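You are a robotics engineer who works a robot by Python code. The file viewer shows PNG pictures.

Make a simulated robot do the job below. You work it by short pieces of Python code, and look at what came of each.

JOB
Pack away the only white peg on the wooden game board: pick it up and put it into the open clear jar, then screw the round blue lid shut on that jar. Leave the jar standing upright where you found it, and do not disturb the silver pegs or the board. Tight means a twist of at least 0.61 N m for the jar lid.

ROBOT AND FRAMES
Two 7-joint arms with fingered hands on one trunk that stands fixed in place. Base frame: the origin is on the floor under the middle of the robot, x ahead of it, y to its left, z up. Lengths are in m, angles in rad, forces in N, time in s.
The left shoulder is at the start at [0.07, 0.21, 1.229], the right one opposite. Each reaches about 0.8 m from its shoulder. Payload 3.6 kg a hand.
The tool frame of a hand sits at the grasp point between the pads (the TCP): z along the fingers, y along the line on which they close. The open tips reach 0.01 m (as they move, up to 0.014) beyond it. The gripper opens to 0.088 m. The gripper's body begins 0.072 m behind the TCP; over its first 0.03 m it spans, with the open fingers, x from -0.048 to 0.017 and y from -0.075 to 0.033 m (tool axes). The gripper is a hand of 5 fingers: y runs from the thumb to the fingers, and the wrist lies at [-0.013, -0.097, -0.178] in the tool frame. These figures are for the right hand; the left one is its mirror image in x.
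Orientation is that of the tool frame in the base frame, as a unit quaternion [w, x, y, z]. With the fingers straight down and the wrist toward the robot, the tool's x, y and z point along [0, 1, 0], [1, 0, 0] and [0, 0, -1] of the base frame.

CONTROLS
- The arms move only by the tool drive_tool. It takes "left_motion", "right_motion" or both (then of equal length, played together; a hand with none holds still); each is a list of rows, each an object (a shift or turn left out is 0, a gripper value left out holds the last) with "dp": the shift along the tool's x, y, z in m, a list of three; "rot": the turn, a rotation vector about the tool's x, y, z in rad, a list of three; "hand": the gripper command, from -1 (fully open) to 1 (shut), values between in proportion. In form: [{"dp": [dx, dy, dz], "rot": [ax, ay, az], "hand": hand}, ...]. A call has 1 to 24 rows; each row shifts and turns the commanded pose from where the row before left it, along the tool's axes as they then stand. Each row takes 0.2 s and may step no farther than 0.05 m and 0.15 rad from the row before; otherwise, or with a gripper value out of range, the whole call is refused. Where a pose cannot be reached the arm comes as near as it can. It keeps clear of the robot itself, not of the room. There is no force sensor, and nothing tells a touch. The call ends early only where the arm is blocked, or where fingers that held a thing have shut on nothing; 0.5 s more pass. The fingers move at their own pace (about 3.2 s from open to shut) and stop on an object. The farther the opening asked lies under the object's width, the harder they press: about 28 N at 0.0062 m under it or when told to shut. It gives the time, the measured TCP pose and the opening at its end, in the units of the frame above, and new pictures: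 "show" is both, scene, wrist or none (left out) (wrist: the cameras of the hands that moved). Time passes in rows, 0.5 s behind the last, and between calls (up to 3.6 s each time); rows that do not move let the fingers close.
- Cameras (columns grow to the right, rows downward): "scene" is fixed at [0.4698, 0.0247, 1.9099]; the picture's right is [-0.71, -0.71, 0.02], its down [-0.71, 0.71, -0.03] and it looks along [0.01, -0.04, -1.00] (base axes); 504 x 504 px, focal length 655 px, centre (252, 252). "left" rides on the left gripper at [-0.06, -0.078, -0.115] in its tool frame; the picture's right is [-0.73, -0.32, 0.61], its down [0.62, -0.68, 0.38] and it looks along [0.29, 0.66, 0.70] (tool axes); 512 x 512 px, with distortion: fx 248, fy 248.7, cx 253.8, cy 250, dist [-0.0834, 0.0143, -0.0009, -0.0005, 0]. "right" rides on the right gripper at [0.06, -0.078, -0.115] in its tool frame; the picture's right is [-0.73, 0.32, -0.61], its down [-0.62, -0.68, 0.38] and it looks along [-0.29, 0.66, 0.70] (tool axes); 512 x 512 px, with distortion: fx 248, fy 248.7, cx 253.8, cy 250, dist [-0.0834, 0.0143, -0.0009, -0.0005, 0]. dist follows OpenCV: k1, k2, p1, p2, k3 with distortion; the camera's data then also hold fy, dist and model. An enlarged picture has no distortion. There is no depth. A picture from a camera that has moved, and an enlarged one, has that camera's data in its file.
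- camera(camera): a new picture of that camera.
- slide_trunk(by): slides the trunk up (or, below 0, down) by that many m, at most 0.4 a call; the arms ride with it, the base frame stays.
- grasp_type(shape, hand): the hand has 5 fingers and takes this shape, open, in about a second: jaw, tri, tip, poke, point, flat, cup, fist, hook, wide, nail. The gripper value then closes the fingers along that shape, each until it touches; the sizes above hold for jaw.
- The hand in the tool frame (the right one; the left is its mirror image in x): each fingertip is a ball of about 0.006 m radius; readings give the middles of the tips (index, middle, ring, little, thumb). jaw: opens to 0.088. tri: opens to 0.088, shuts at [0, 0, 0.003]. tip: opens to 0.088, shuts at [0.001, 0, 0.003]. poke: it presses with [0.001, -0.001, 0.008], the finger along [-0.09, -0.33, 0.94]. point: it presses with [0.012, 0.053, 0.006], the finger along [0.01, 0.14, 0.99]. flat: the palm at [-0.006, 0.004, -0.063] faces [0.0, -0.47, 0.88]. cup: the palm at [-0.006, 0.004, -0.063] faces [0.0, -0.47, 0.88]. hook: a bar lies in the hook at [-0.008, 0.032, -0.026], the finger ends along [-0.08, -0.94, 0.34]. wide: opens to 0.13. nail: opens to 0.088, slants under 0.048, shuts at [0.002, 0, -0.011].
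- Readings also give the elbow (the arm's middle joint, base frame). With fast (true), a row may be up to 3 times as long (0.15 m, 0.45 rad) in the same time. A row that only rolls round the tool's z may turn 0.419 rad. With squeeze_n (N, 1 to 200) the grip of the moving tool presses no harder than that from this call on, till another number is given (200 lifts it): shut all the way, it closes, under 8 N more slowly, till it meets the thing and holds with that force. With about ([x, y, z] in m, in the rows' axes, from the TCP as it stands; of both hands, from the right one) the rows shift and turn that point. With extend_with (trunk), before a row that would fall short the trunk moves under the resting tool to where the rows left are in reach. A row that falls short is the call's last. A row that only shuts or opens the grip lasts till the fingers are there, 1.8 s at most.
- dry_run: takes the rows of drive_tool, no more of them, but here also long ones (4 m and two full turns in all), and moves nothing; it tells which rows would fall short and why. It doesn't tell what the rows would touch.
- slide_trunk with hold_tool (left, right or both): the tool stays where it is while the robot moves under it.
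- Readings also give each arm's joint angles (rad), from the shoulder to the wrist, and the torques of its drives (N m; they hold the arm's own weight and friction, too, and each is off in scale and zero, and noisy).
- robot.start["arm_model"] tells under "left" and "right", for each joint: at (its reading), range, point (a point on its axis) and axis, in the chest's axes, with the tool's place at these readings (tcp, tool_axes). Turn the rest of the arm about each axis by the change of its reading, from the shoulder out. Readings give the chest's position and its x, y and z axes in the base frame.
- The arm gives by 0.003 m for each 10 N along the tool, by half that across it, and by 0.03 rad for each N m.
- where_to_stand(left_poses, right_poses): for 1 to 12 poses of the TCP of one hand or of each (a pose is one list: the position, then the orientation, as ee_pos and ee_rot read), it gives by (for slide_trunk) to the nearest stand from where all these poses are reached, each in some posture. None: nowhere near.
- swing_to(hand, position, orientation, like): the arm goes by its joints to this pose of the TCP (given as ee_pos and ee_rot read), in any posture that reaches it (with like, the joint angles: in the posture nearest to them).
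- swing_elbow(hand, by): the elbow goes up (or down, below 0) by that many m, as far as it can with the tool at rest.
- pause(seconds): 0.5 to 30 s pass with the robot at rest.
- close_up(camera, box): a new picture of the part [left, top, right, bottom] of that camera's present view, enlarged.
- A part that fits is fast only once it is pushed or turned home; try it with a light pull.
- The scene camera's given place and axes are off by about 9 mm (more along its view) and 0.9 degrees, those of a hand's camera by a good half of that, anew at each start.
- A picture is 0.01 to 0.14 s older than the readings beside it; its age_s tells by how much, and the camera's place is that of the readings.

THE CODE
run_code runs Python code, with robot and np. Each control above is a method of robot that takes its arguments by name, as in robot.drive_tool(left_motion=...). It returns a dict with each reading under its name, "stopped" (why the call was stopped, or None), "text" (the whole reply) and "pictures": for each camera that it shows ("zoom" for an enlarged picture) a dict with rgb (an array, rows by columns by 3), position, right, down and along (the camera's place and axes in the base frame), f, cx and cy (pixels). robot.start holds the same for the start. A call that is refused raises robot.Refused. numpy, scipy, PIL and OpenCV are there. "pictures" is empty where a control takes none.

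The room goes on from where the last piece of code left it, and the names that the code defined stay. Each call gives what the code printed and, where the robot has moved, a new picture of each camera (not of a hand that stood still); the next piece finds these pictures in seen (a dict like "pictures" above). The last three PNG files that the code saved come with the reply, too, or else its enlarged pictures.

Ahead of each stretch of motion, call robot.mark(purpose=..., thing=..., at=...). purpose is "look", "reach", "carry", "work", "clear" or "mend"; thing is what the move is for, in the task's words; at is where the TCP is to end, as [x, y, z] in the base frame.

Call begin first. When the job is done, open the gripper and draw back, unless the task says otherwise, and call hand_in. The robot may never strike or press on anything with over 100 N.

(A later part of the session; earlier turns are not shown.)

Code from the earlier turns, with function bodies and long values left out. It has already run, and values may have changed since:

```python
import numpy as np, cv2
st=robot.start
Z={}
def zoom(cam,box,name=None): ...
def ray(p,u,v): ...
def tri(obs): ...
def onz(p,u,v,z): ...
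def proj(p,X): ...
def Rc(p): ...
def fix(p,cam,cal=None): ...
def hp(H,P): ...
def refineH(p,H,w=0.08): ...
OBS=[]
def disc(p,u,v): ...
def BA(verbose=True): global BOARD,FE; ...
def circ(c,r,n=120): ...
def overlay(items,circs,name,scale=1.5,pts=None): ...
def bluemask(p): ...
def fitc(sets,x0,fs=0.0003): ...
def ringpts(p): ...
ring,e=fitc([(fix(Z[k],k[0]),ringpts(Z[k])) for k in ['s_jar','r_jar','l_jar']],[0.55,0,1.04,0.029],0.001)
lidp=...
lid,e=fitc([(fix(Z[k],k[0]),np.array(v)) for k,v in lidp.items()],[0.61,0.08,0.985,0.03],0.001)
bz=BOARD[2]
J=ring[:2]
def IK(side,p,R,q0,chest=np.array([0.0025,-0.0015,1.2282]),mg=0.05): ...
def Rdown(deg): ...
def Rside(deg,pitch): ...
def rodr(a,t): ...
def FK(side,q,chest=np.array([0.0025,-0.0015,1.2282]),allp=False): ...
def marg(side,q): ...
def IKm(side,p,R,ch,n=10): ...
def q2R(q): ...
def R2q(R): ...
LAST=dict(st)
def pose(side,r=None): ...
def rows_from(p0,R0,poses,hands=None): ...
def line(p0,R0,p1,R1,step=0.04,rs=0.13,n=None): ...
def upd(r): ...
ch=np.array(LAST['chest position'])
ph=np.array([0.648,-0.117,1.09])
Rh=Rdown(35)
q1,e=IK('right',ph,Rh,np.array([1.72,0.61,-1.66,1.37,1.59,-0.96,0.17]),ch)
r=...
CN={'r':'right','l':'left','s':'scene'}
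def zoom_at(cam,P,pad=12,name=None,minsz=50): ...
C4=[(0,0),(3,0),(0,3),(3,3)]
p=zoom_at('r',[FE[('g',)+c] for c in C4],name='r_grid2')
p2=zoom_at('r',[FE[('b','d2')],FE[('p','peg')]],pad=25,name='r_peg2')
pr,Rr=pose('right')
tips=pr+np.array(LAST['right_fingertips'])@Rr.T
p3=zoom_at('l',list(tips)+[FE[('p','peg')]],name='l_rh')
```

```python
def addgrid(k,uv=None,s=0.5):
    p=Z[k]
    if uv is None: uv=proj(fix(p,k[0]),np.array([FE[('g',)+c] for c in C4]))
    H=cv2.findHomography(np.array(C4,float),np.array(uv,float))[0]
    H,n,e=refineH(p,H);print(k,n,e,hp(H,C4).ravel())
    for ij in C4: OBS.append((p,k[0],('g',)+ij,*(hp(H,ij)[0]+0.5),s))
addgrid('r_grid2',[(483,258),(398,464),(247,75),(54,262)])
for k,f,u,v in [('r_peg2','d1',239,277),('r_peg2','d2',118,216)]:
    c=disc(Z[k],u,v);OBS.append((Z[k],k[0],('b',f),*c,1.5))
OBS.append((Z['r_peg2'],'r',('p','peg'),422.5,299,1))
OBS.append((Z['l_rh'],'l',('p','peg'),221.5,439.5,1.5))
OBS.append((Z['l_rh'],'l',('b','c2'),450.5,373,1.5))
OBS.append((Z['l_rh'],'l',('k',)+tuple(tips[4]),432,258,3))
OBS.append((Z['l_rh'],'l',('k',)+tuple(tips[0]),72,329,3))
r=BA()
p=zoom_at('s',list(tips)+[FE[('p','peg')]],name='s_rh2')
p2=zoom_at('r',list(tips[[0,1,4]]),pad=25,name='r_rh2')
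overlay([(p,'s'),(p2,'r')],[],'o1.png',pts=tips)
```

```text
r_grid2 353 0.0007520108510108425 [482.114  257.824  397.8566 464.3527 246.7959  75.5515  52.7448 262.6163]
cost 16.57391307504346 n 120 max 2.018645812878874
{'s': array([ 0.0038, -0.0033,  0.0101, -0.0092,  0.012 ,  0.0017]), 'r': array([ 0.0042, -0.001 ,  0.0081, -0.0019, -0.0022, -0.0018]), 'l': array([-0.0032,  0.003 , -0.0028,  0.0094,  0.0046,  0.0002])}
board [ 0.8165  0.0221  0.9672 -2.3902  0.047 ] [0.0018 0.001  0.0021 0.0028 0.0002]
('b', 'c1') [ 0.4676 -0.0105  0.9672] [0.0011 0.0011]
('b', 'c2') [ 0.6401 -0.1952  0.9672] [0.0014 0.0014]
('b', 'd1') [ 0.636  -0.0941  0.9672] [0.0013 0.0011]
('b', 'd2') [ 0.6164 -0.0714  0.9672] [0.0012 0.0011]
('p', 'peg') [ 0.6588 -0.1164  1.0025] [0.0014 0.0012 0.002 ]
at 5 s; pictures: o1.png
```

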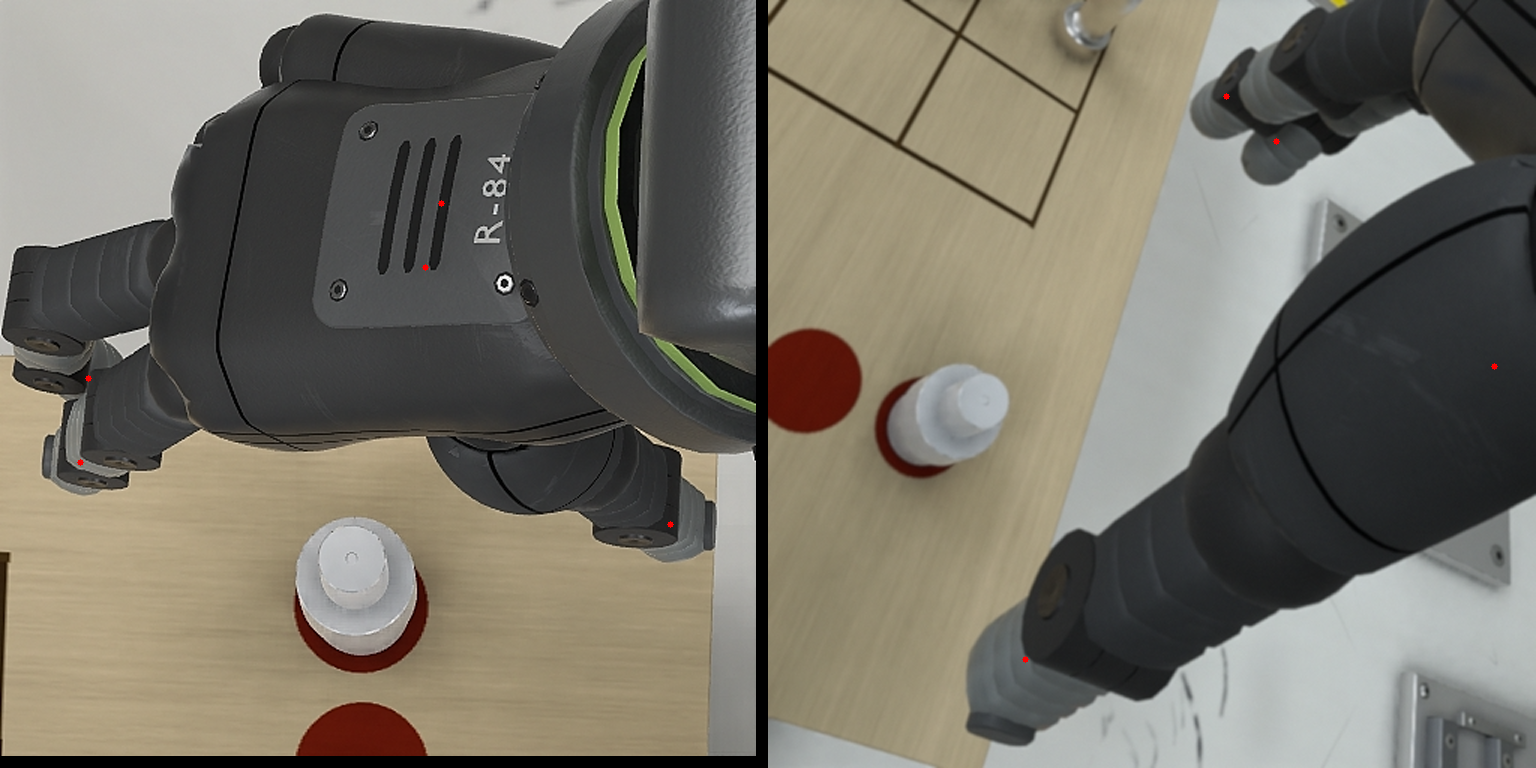

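```python
for i,(u,v),s in [(0,(299.5,74.5),2.5),(1,(334,104.7),2.5),(4,(166,455),5)]:
    OBS.append((Z['r_rh2'],'r',('k',)+tuple(tips[i]),u,v,s))
r=BA()
def refit():
    global ring,lid,bz,J
    ring,e=fitc([(fix(Z[k],k[0]),ringpts(Z[k])) for k in ['s_jar','r_jar','l_jar']],[0.55,0,1.04,0.029],0.001)
    print('ring',ring,e,ring[2]-BOARD[2])
    lid,e=fitc([(fix(Z[k],k[0]),np.array(v)) for k,v in lidp.items()],[0.61,0.08,0.985,0.03],0.001);print('lid',lid,e,lid[2]-BOARD[2])
    bz=BOARD[2];J=ring[:2]
refit()
print(r.fun[2*len(OBS)-10:2*len(OBS)])
```

```text
cost 21.03973995252339 n 126 max 1.7985283490286903
{'s': array([ 0.0032, -0.003 ,  0.0088, -0.0095,  0.0117,  0.0008]), 'r': array([ 0.0054, -0.0034,  0.0065, -0.002 , -0.0031, -0.0026]), 'l': array([-0.0046,  0.0029, -0.0039,  0.0095,  0.0036, -0.0006])}
board [ 0.8161  0.0234  0.9703 -2.3894  0.0469] [0.001  0.0006 0.0011 0.0027 0.0001]
('b', 'c1') [ 0.4678 -0.0093  0.9703] [0.0008 0.0008]
('b', 'c2') [ 0.6399 -0.1936  0.9703] [0.0009 0.0007]
('b', 'd1') [ 0.636  -0.0927  0.9703] [0.0008 0.0004]
('b', 'd2') [ 0.6164 -0.07    0.9703] [0.0007 0.0005]
('p', 'peg') [ 0.6588 -0.1149  1.0056] [0.0008 0.0004 0.0011]
ring [ 0.5591 -0.0065  1.0529  0.0288] 0.0001200133965018179 0.08257696821470994
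lid [0.6147 0.078  0.9856 0.03  ] 0.00013962321854276566 0.015278127649056339
[ 1.3135  1.1811  0.6634  0.2733  0.8645 -0.1938  0.4772 -0.4243  0.2159 -1.1254]
at 5 s; pictures: none, as the robot has not moved
```

```python
def hv(gap,full=0.088): return float(np.clip(1-2*gap/full,-1,1))
def brief(r,side):
    p,R=pose(side,r)
    print('t',r['clock'],'stopped',r['stopped'],side,p,'yaw',round(np.degrees(np.arctan2(R[1,1],R[0,1])),2),'z',R[:,2],'gap',r[side+'_finger_gap'])
    print('  q',r[side+'_joint angles'],'tau',r[side+'_joint torques']);print('  tips',r[side+'_fingertips'])
def drive(side,poses,hands=None,base=None,**kw):
    p0,R0=base or pose(side)
    r=upd(robot.drive_tool(**{side+'_motion':rows_from(p0,R0,poses,hands)},**kw));brief(r,side);return r
pg=FE[('p','peg')].copy()
p0,R0=pose('right');tg=np.r_[pg[:2],1.0035]
ts=np.array([0.15,0.35,0.55,0.72,0.86,0.95,1.0])
poses=[(np.r_[p0[:2]+(tg[:2]-p0[:2])*min(1,t*1.5),p0[2]+(tg[2]-p0[2])*t],Rdown(35)) for t in ts]
robot.mark(purpose='reach',thing='white peg',at=tg.tolist())
r=drive('right',poses,[hv(0.032)]*len(poses))
pr,Rr=pose('right');tips=pr+np.array(LAST['right_fingertips'])@Rr.T
p=zoom_at('l',list(tips[[0,1,4]])+[pg],pad=15)
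p2=zoom_at('r',list(tips[[0,1,4]]),pad=35)
overlay([(p,'l'),(p2,'r')],[(pg,0.0066)],'o1.png',pts=tips)
```

```text
t 7.4 stopped None right [ 0.6586 -0.116   1.005 ] yaw 35.33 z [-0.0018  0.0009 -1.    ] gap 0.0321
  q [1.515, 0.562, -1.623, 1.267, 1.475, -0.836, 0.124] tau [12.58, 0.08, 4.16, 0.33, -0.08, 0.43, 0.07]
  tips [[0.0066, 0.0218, 0.0036], [-0.0072, 0.0221, 0.0029], [-0.0213, -0.0062, -0.0457], [-0.0303, -0.0072, -0.0522], [-0.0005, -0.0229, 0.0015]]
at 7 s; pictures: scene, right, o1.png
```

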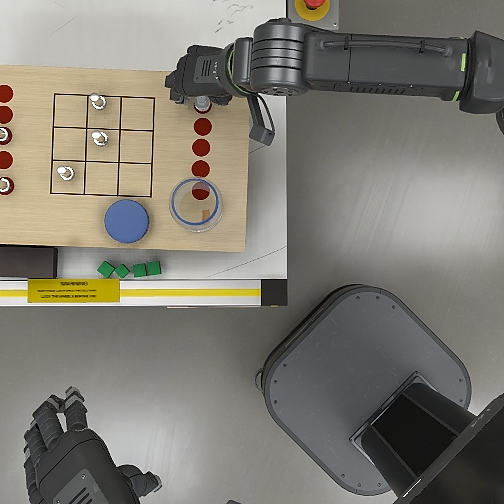

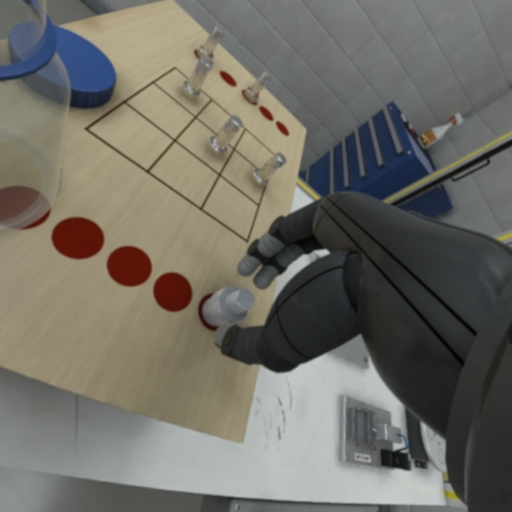

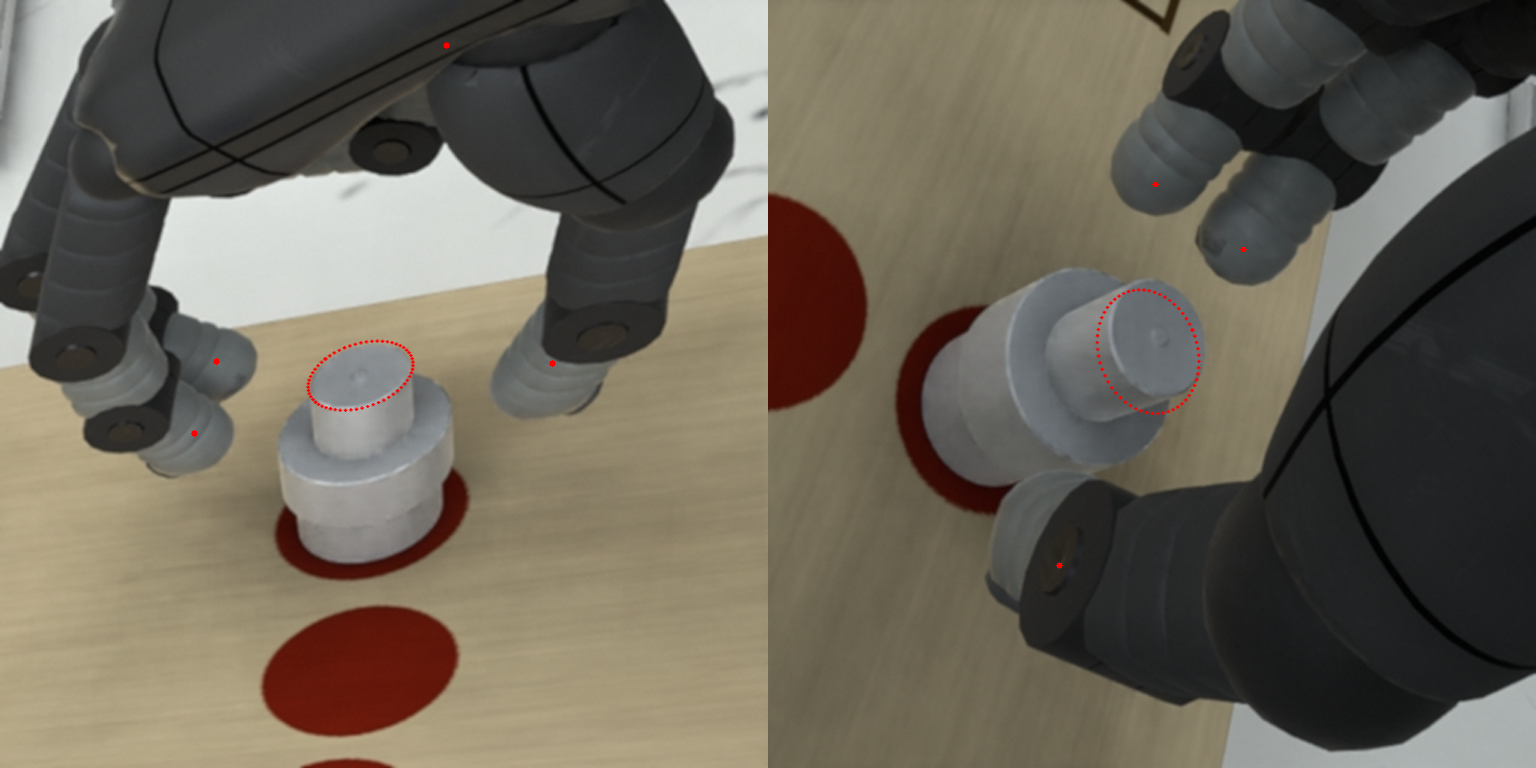

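```python
Z['l_rh3']=p;Z['r_rh3']=p2
for k,f,u,v,s in [('r_rh3',('k',)+tuple(tips[0]),261.3,112,4),('r_rh3',('k',)+tuple(tips[1]),320,157.5,4),('r_rh3',('p','peg'),261.3,225.3,1.5),
                  ('l_rh3',('k',)+tuple(tips[0]),126.7,286.7,4),('l_rh3',('k',)+tuple(tips[1]),142,240,4),('l_rh3',('p','peg'),238.7,252,1.5)]:
    OBS.append((Z[k],k[0],f,u,v,s))
zoom_at('r',[FE[('g',)+c] for c in C4],name='r_grid3');addgrid('r_grid3')
r=BA();refit()
print('peg in tool',Rr.T@(FE[('p','peg')]-pr))
```

```text
r_grid3 336 0.0007928302289360589 [484.4049 272.0632 421.4924 464.4631 252.3358  59.0184  42.1782 200.5868]
cost 28.18793913308162 n 152 max 1.74689534562817
{'s': array([ 0.0035, -0.0028,  0.0092, -0.0091,  0.0114,  0.001 ]), 'r': array([ 0.0048, -0.0023,  0.0069,  0.0002, -0.0023, -0.0018]), 'l': array([-0.0044,  0.0027, -0.0038,  0.0096,  0.0036, -0.0006])}
board [ 0.816   0.0233  0.9705 -2.3895  0.0469] [0.0008 0.0005 0.0008 0.0026 0.0001]
('b', 'c1') [ 0.4679 -0.0095  0.9705] [0.0007 0.0007]
('b', 'c2') [ 0.6399 -0.1936  0.9705] [0.0008 0.0006]
('b', 'd1') [ 0.636  -0.0928  0.9705] [0.0006 0.0003]
('b', 'd2') [ 0.6164 -0.0701  0.9705] [0.0006 0.0004]
('p', 'peg') [ 0.6588 -0.1149  1.0058] [0.0006 0.0003 0.0008]
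ring [ 0.5591 -0.0067  1.0528  0.0288] 0.00010333668164604591 0.08234983783346028
lid [0.6148 0.0779 0.9857 0.03  ] 0.00013119142138904097 0.01522882283917737
peg in tool [ 0.0008  0.0008 -0.0008]
at 7 s; pictures: 044_zoom.png
```

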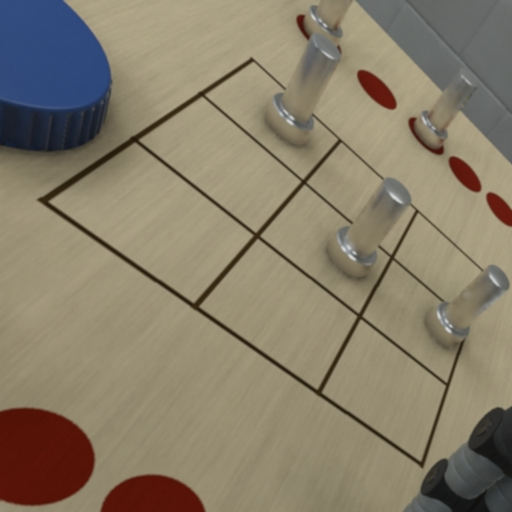

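```python
r=upd(robot.drive_tool(right_motion=[{'dp':[0.001,0.0008,0.002],'hand':1},{'hand':1}],squeeze_n=10));brief(r,'right')
pr,Rr=pose('right');tips=pr+np.array(LAST['right_fingertips'])@Rr.T
p=zoom_at('l',list(tips[[0,1,4]])+[pg],pad=15)
p2=zoom_at('r',list(tips[[0,1,4]]),pad=45)
overlay([(p,'l'),(p2,'r')],[(pg,0.0066)],'o1.png',pts=tips)
```

```text
t 8.3 stopped None right [ 0.6578 -0.1149  1.0014] yaw 35.33 z [-0.0018  0.0009 -1.    ] gap 0.0126
  q [1.511, 0.557, -1.625, 1.265, 1.471, -0.833, 0.127] tau [12.62, 0.01, 4.19, -0.14, -0.02, 0.37, 0.0]
  tips [[0.0066, 0.0101, 0.003], [-0.007, 0.01, 0.0045], [-0.0213, -0.0062, -0.0457], [-0.0303, -0.0072, -0.0522], [0.0013, -0.0148, 0.0019]]
at 8 s; pictures: scene, right, o1.png
```

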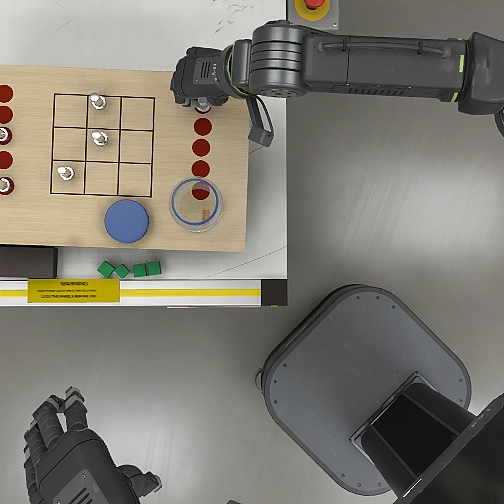

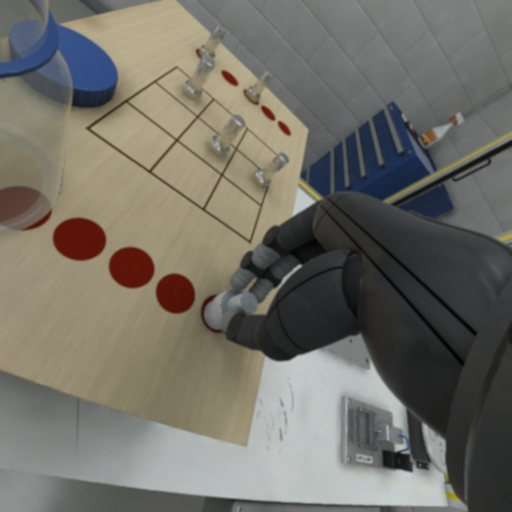

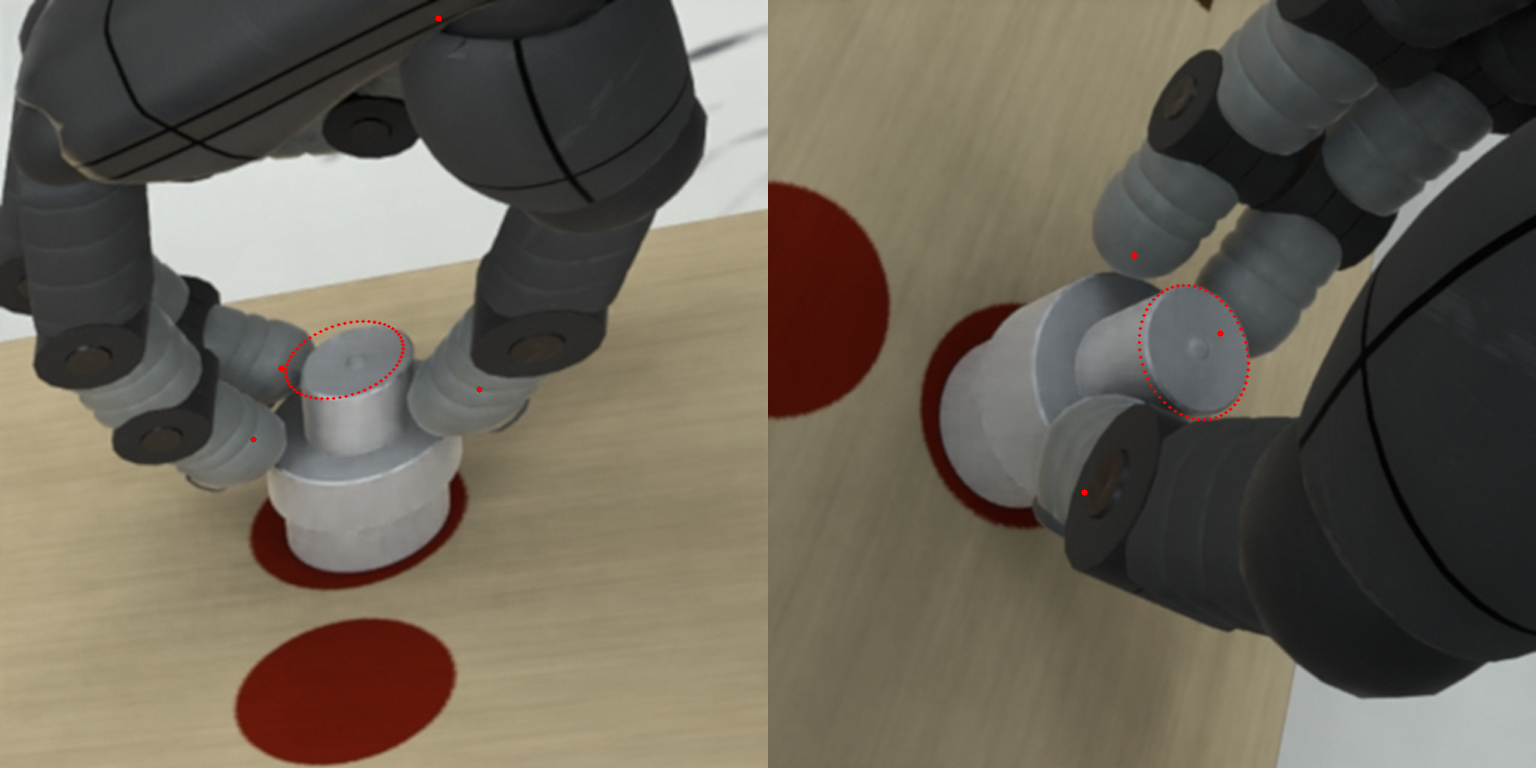

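```python
from scipy.interpolate import CubicSpline
CMD={'right':(tg+Rdown(35)@np.array([0.001,0.0008,0.002]),Rdown(35))}
def go(side,poses,hands=None,**kw):
    r=drive(side,poses,hands,base=CMD[side],**kw)
    CMD[side]=poses[-1] if not r['stopped'] else pose(side,r)
    return r
def bez(P,n,ease=True):
    P=np.array(P,float);from math import comb
    t=np.linspace(0,1,400);k=len(P)-1
    C=sum(comb(k,i)*((1-t)**(k-i)*t**i)[:,None]*P[i] for i in range(k+1))
    s=np.r_[0,np.cumsum(np.linalg.norm(np.diff(C,axis=0),axis=1))];s/=s[-1]
    u=np.arange(1,n+1)/n
    if ease: u=0.35*u+0.65*(3*u**2-2*u**3)
    return np.stack([np.interp(u,s,C[:,i]) for i in range(3)],1),u
p0=CMD['right'][0];Rr=Rdown(35)
off=Rr@np.array([0,-0.0015,0])
end=np.r_[J,1.112]-off
P,u=bez([p0,p0+[0,0,0.10],p0+[0,0,0.13],end+[0.02,-0.02,0.02],end],12)
print(np.c_[P,np.linalg.norm(P[:,:2]-J,axis=1)])
poses=[(a,Rr) for a in P]
print(robot.dry_run(right_motion=rows_from(*CMD['right'],poses))['text'])
robot.mark(purpose='carry',thing='white peg',at=[float(J[0]),float(J[1]),1.055])
r=go('right',poses)
pr,Rr=pose('right');tips=pr+np.array(LAST['right_fingertips'])@Rr.T
p=zoom_at('l',list(tips[[0,1,4]])+list(circ(ring,0.036)),pad=10)
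p2=zoom_at('r',list(tips[[0,1,4]])+list(circ(ring,0.036)),pad=15)
overlay([(p,'l'),(p2,'r')],[(ring[:3],ring[3]),(np.r_[J,ring[2]+0.014],0.028),(np.r_[J,ring[2]+0.014],0.0255)],'o1.png',pts=tips)
```

```text
[[ 0.6589 -0.1136  1.0115  0.1462]
 [ 0.6588 -0.1135  1.0269  0.1461]
 [ 0.6583 -0.1129  1.0465  0.1453]
 [ 0.6563 -0.1107  1.0692  0.1424]
 [ 0.6504 -0.1042  1.0925  0.1336]
 [ 0.6382 -0.0906  1.1108  0.1153]
 [ 0.6219 -0.0726  1.1203  0.0911]
 [ 0.6053 -0.0542  1.1236  0.0663]
 [ 0.5899 -0.0373  1.1232  0.0434]
 [ 0.5767 -0.023   1.1206  0.024 ]
 [ 0.5666 -0.0122  1.1165  0.0093]
 [ 0.5604 -0.0058  1.112   0.0015]]
every row is in reach
right fingertips at the last pose, as now bent (base frame): [[0.564, 0.004, 1.11], [0.572, -0.007, 1.109], [0.567, -0.028, 1.159], [0.572, -0.036, 1.165], [0.547, -0.015, 1.111]]
t 11.4 stopped None right [ 0.5589 -0.0065  1.1136] yaw 35.33 z [ 0.  0. -1.] gap 0.0
  q [1.751, 0.501, -1.6, 1.682, 1.358, -1.075, 0.656] tau [11.36, -0.1, 4.52, -1.56, -0.13, 0.34, -0.03]
  tips [[0.0083, 0.0017, 0.0025], [-0.0065, 0.002, 0.0031], [-0.0213, -0.0061, -0.0502], [-0.0301, -0.0066, -0.0541], [0.0008, -0.0049, 0.0017]]
at 11 s; pictures: scene, right, o1.png
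```

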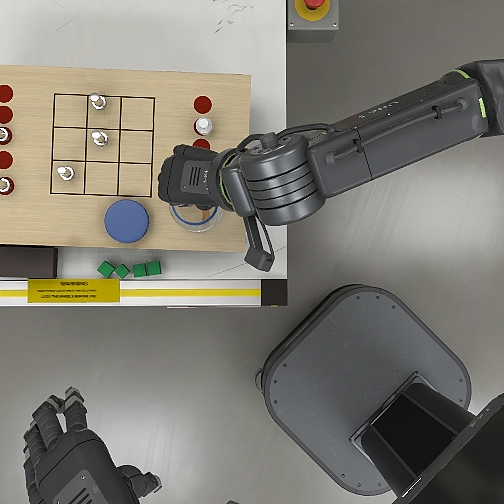

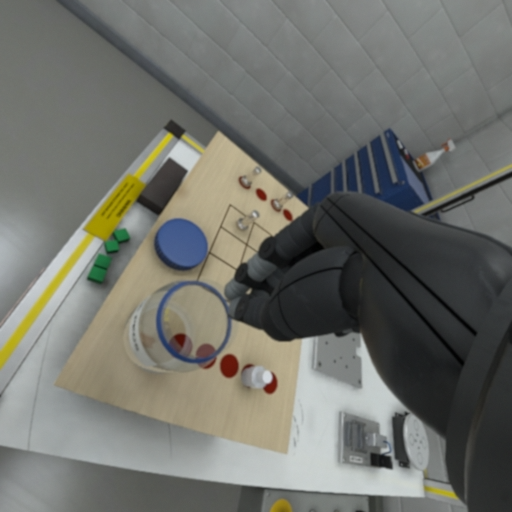

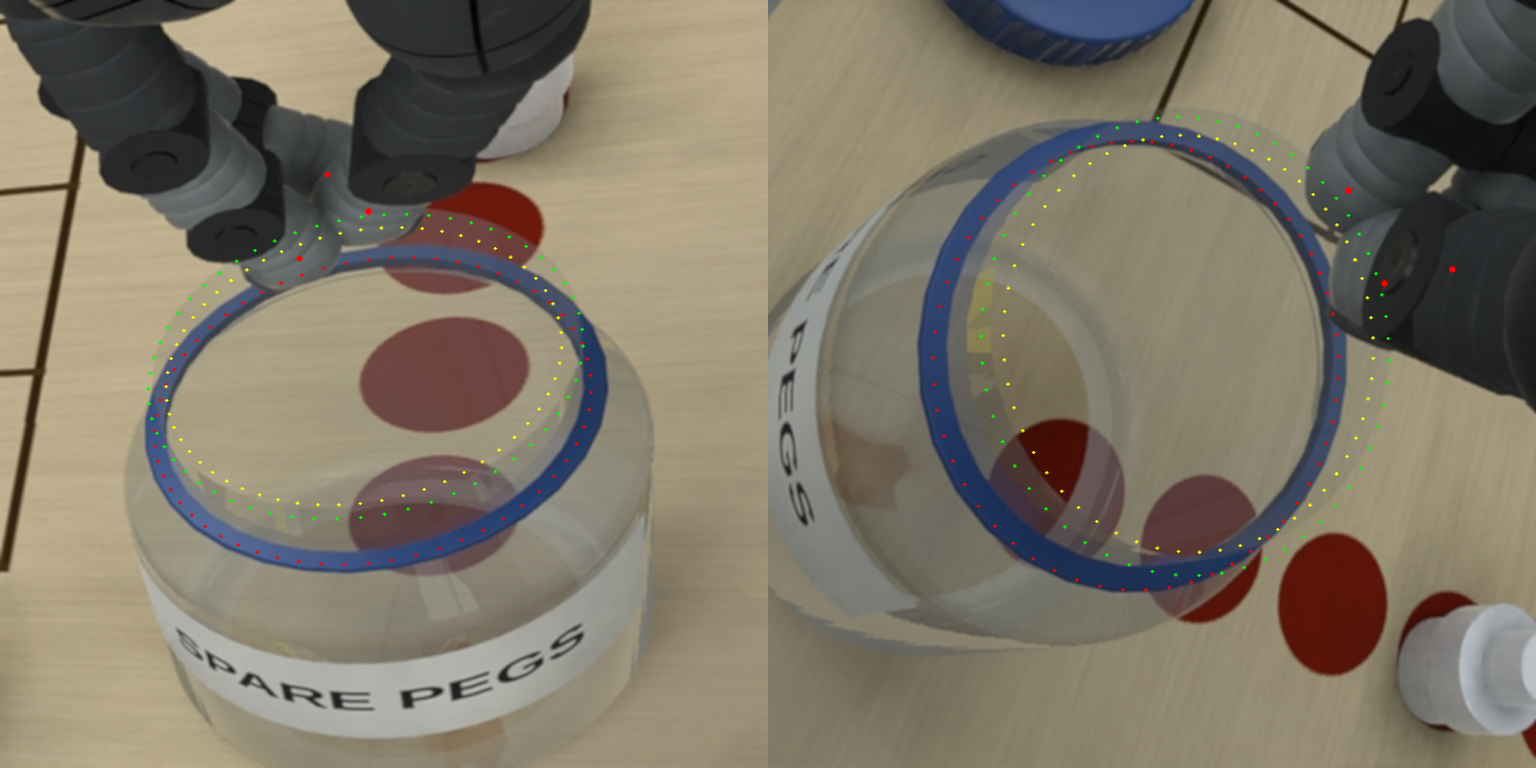

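```python
Z['r_jar4']=p2;Z['l_jar4']=p
g=np.r_[FE[('b','d1')][:2],0.99]
a=zoom_at('s',[g],name='s_peg4',minsz=60)
b=zoom_at('r',[g],name='r_peg4',minsz=80)
zoom_at('r',[FE[('g',)+c] for c in C4]+[lid[:3]],pad=30,name='r_grid4')
```

```text
at 11 s; pictures: 059_zoom.png, 061_zoom.png, 063_zoom.png
```

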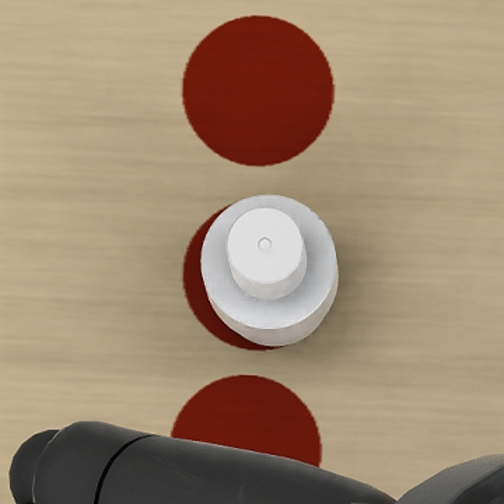

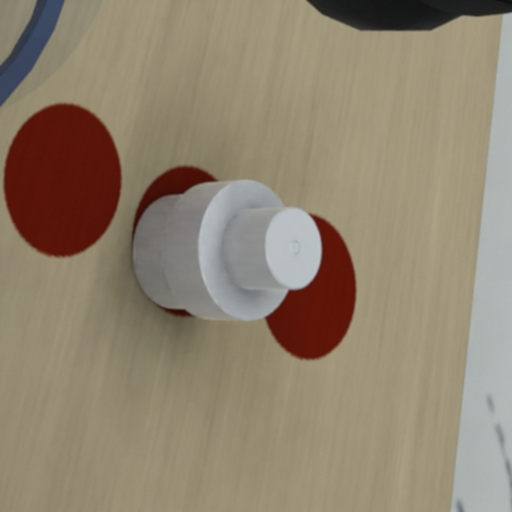

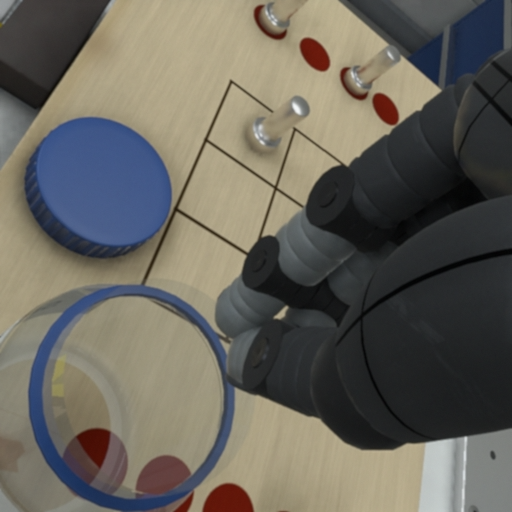

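```python
pg,e=tri([(fix(Z['s_peg4'],'s'),265,243.5),(fix(Z['r_peg4'],'r'),295,248)]);print(pg,e,onz(fix(Z['s_peg4'],'s'),265,243.5,1.0058))
pg=onz(fix(Z['s_peg4'],'s'),265,243.5,1.0058)
p0=CMD['right'][0];Rr=Rdown(35)
tg=np.r_[pg[:2],0.9915]+Rr@np.array([0.0004,0.0015,0])
P,u=bez([p0,np.r_[tg[:2],1.115],np.r_[tg[:2],1.09],np.r_[tg[:2],1.05],tg],12)
print(np.c_[P,np.linalg.norm(P[:,:2]-J,axis=1)])
robot.mark(purpose='mend',thing='white peg',at=tg.tolist())
r=go('right',[(a,Rr) for a in P],[hv(0.04)]*12)
def look_peg(pad=45):
    global pr,Rr,tips
    pr,Rr=pose('right');tips=pr+np.array(LAST['right_fingertips'])@Rr.T
    p=zoom_at('l',list(tips[[0,1,4]]),pad=15)
    p2=zoom_at('r',list(tips[[0,1,4]]),pad=pad)
    overlay([(p,'l'),(p2,'r')],[(pg,0.0066)],'o1.png',pts=tips[[0,1,4]])
    print('peg top in tool',Rr.T@(pg-pr));return p,p2
look_peg();
```

```text
[ 0.6332 -0.0922  1.0053] [np.float64(0.0009), np.float64(0.0009)] [ 0.6328 -0.0929  1.0058]
[[ 0.566  -0.0124  1.1122  0.009 ]
 [ 0.5747 -0.0226  1.1122  0.0222]
 [ 0.5858 -0.0356  1.1116  0.0393]
 [ 0.5987 -0.0506  1.1095  0.0591]
 [ 0.6124 -0.0666  1.1043  0.0802]
 [ 0.6247 -0.081   1.0921  0.0991]
 [ 0.6313 -0.0888  1.0721  0.1093]
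 [ 0.6332 -0.0911  1.0505  0.1123]
 [ 0.6337 -0.0916  1.0307  0.113 ]
 [ 0.6338 -0.0917  1.0136  0.1131]
 [ 0.6338 -0.0917  1.0002  0.1131]
 [ 0.6338 -0.0917  0.9915  0.1131]]
t 14.4 stopped None right [ 0.6331 -0.0924  0.9923] yaw 35.33 z [-0.0018  0.0009 -1.    ] gap 0.0392
  q [1.508, 0.574, -1.656, 1.403, 1.363, -0.819, 0.293] tau [12.2, 0.36, 4.25, -0.02, -0.13, 0.44, 0.08]
  tips [[0.008, 0.0261, 0.0022], [-0.0067, 0.0262, 0.0027], [-0.0213, -0.0058, -0.0473], [-0.0307, -0.0068, -0.0516], [0.0, -0.027, 0.0028]]
peg top in tool [-0.0002 -0.0006 -0.0135]
at 14 s; pictures: scene, right, o1.png
```

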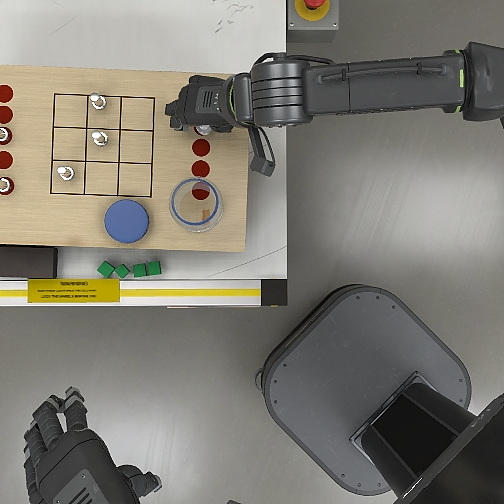

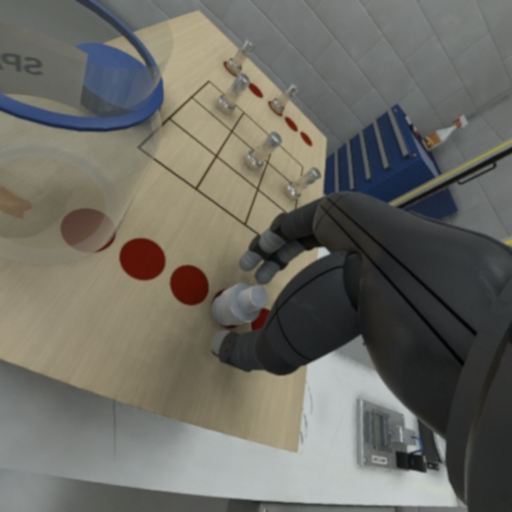

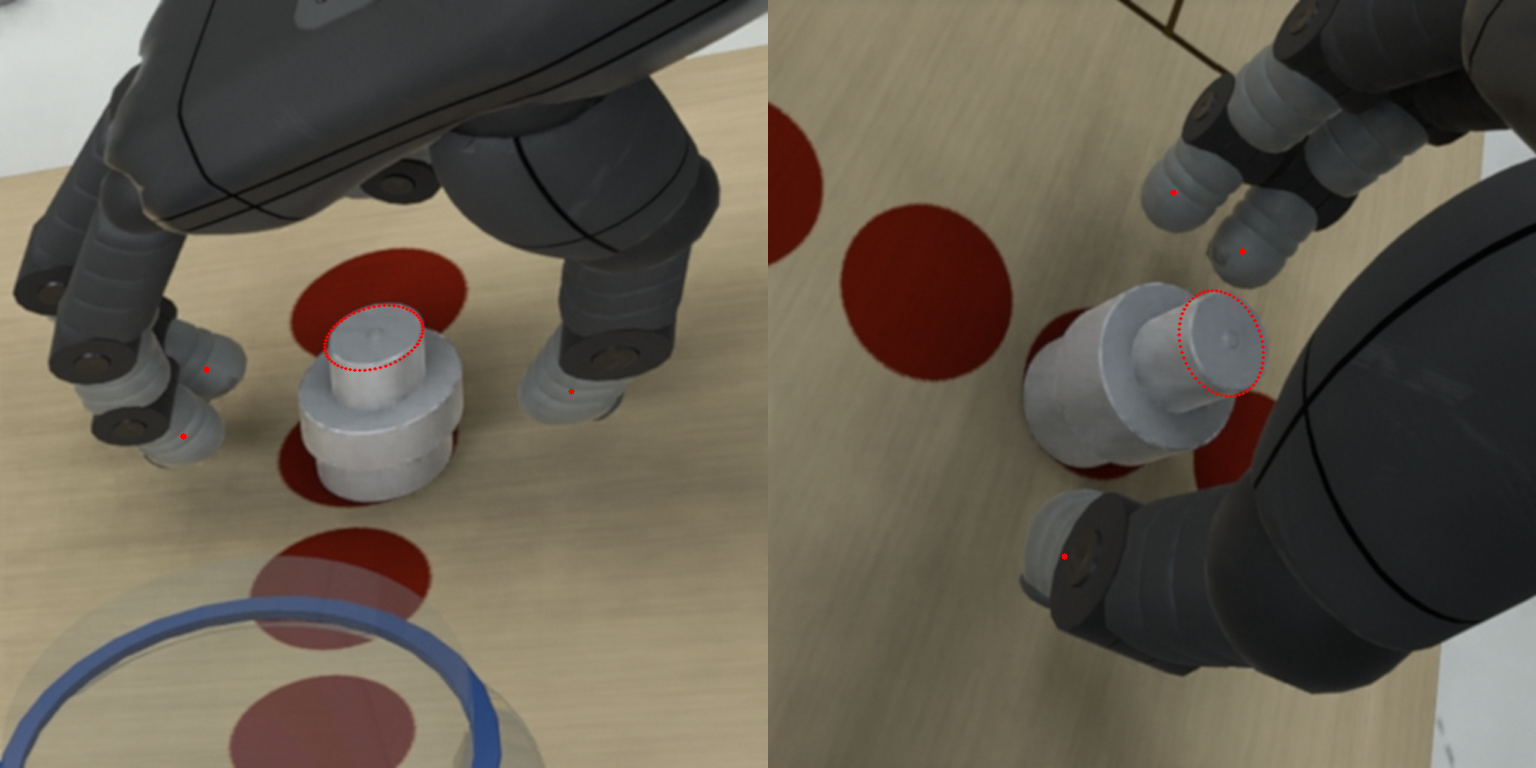

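```python
p1=CMD['right'][0]+[0,0,-0.002];R1=CMD['right'][1]
r=go('right',[(p1,R1)]*4,[1,1,None,None],squeeze_n=5)
look_peg();
```

```text
t 15.8 stopped None right [ 0.6329 -0.0929  0.9893] yaw 35.33 z [-0.0018  0.0009 -1.    ] gap 0.0167
  q [1.504, 0.574, -1.656, 1.401, 1.36, -0.815, 0.295] tau [12.28, 0.17, 4.45, 0.05, -0.1, 0.4, 0.03]
  tips [[0.0071, 0.0134, 0.0032], [-0.0082, 0.0141, 0.0031], [-0.0208, -0.0055, -0.0479], [-0.0313, -0.0068, -0.0533], [0.0004, -0.0159, 0.002]]
peg top in tool [ 0.0001 -0.0001 -0.0165]
at 16 s; pictures: scene, right, o1.png
```

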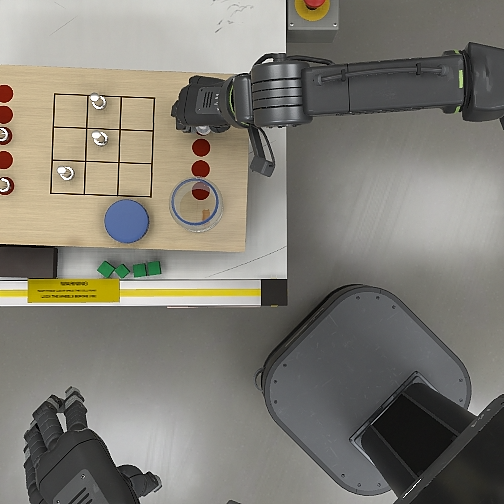

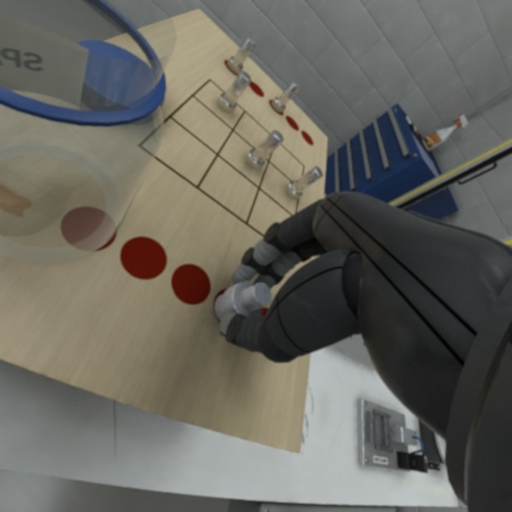

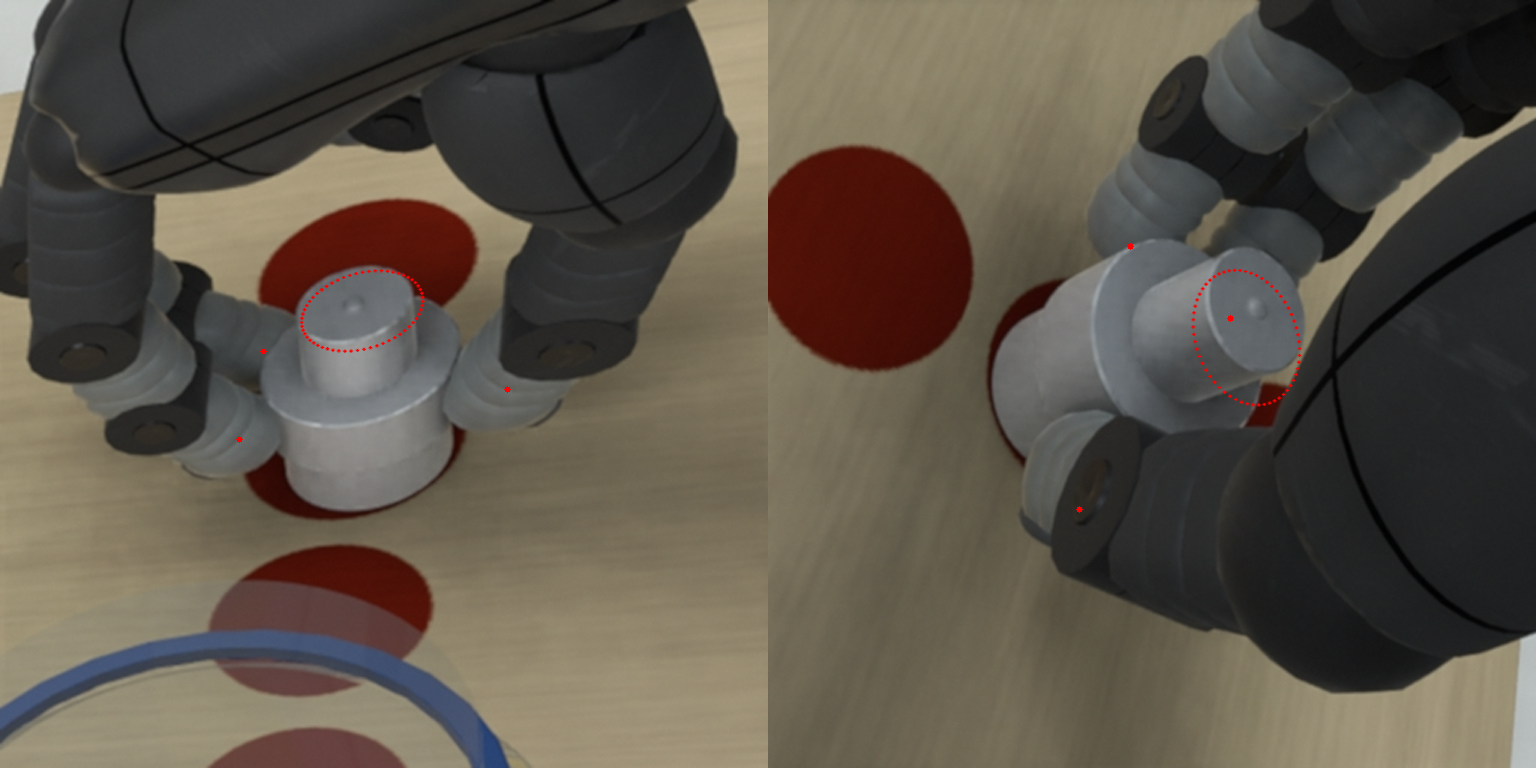

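```python
robot.mark(purpose='carry',thing='white peg',at=[float(J[0]),float(J[1]),1.065])
p1,R1=CMD['right']
r=go('right',[(p1+[0,0,d],R1) for d in [0.004,0.011,0.019,0.027]])
look_peg();
```

```text
t 17.1 stopped None right [ 0.6323 -0.0931  1.0152] yaw 35.33 z [-0.0018  0.0009 -1.    ] gap 0.017
  q [1.541, 0.585, -1.632, 1.419, 1.386, -0.864, 0.288] tau [12.91, 0.41, 4.61, -0.03, -0.01, 0.32, -0.05]
  tips [[0.0081, 0.013, 0.0027], [-0.0073, 0.0137, 0.0032], [-0.0206, -0.0038, -0.0538], [-0.032, -0.0048, -0.0576], [-0.0009, -0.015, 0.002]]
peg top in tool [-0.0001  0.0005  0.0094]
at 17 s; pictures: scene, right, o1.png
```

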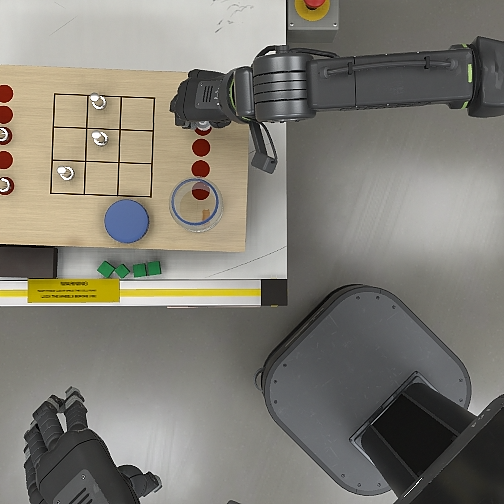

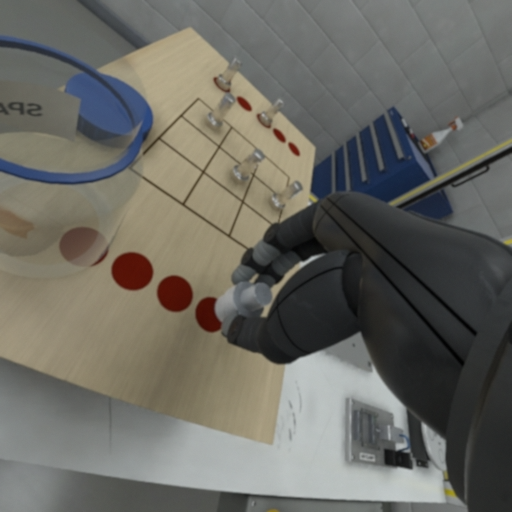

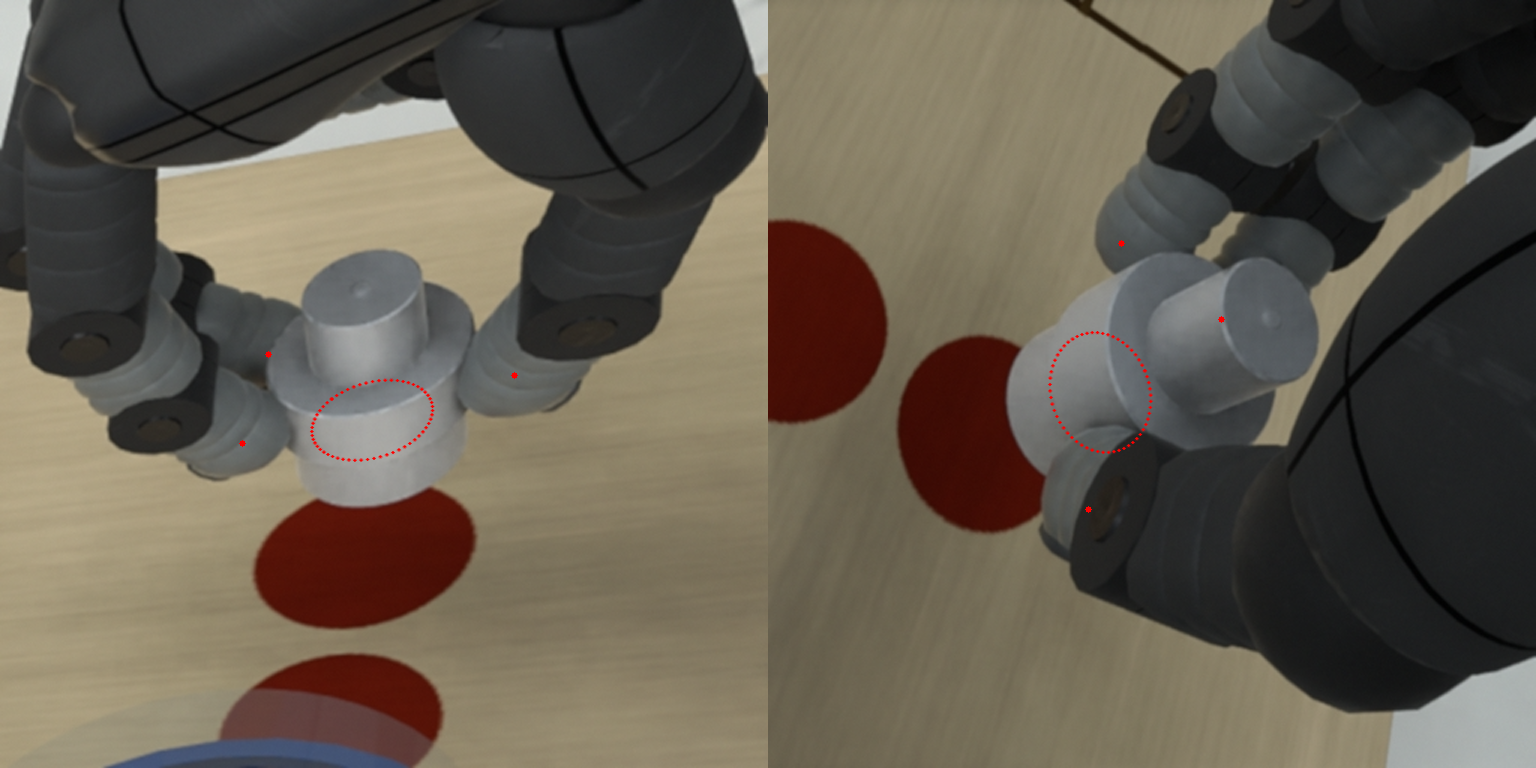

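```python
p0,R1=CMD['right']
end=np.r_[J+[0.001,0.0008],1.077]
P,u=bez([p0,p0+[0,0,0.07],p0+[0,0,0.115],np.r_[end[:2],1.125],np.r_[end[:2],1.115],end],14)
print(np.c_[P,np.linalg.norm(P[:,:2]-J,axis=1)])
r=go('right',[(a,R1) for a in P])
def look_jar():
    global pr,Rr,tips
    pr,Rr=pose('right');tips=pr+np.array(LAST['right_fingertips'])@Rr.T
    p=zoom_at('l',list(tips[[0,1,4]])+list(circ(ring,0.036))+list(circ(np.r_[J,bz],0.036)),pad=10)
    p2=zoom_at('r',list(tips[[0,1,4]])+list(circ(ring,0.036))+list(circ(np.r_[J,bz],0.036)),pad=15)
    overlay([(p,'l'),(p2,'r')],[(ring[:3],ring[3]),(np.r_[J,ring[2]+0.014],0.028)],'o1.png')
look_jar()
```

```text
[[ 0.6338 -0.0917  1.0237  0.1131]
 [ 0.6337 -0.0916  1.0344  0.113 ]
 [ 0.6332 -0.091   1.0481  0.1122]
 [ 0.6316 -0.0892  1.064   0.1098]
 [ 0.6278 -0.0848  1.0808  0.104 ]
 [ 0.6207 -0.0764  1.0963  0.093 ]
 [ 0.6103 -0.0643  1.1076  0.0771]
 [ 0.5983 -0.0503  1.1141  0.0586]
 [ 0.586  -0.036   1.1162  0.0398]
 [ 0.5745 -0.0226  1.114   0.0221]
 [ 0.5653 -0.0119  1.1066  0.0081]
 [ 0.561  -0.0068  1.0948  0.0018]
 [ 0.5602 -0.0059  1.0842  0.0013]
 [ 0.5601 -0.0059  1.077   0.0013]]
t 20.4 stopped None right [ 0.5598 -0.0069  1.0768] yaw 35.33 z [-0.0018  0.0009 -1.    ] gap 0.0149
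  q [1.698, 0.504, -1.646, 1.703, 1.283, -1.016, 0.696] tau [11.41, 0.05, 4.52, -0.83, -0.26, 0.35, 0.03]
  tips [[0.0081, 0.013, 0.0027], [-0.0073, 0.0137, 0.0032], [-0.0206, -0.0038, -0.0538], [-0.032, -0.0048, -0.0576], [-0.0002, -0.0161, 0.0034]]
at 20 s; pictures: scene, right, o1.png
```

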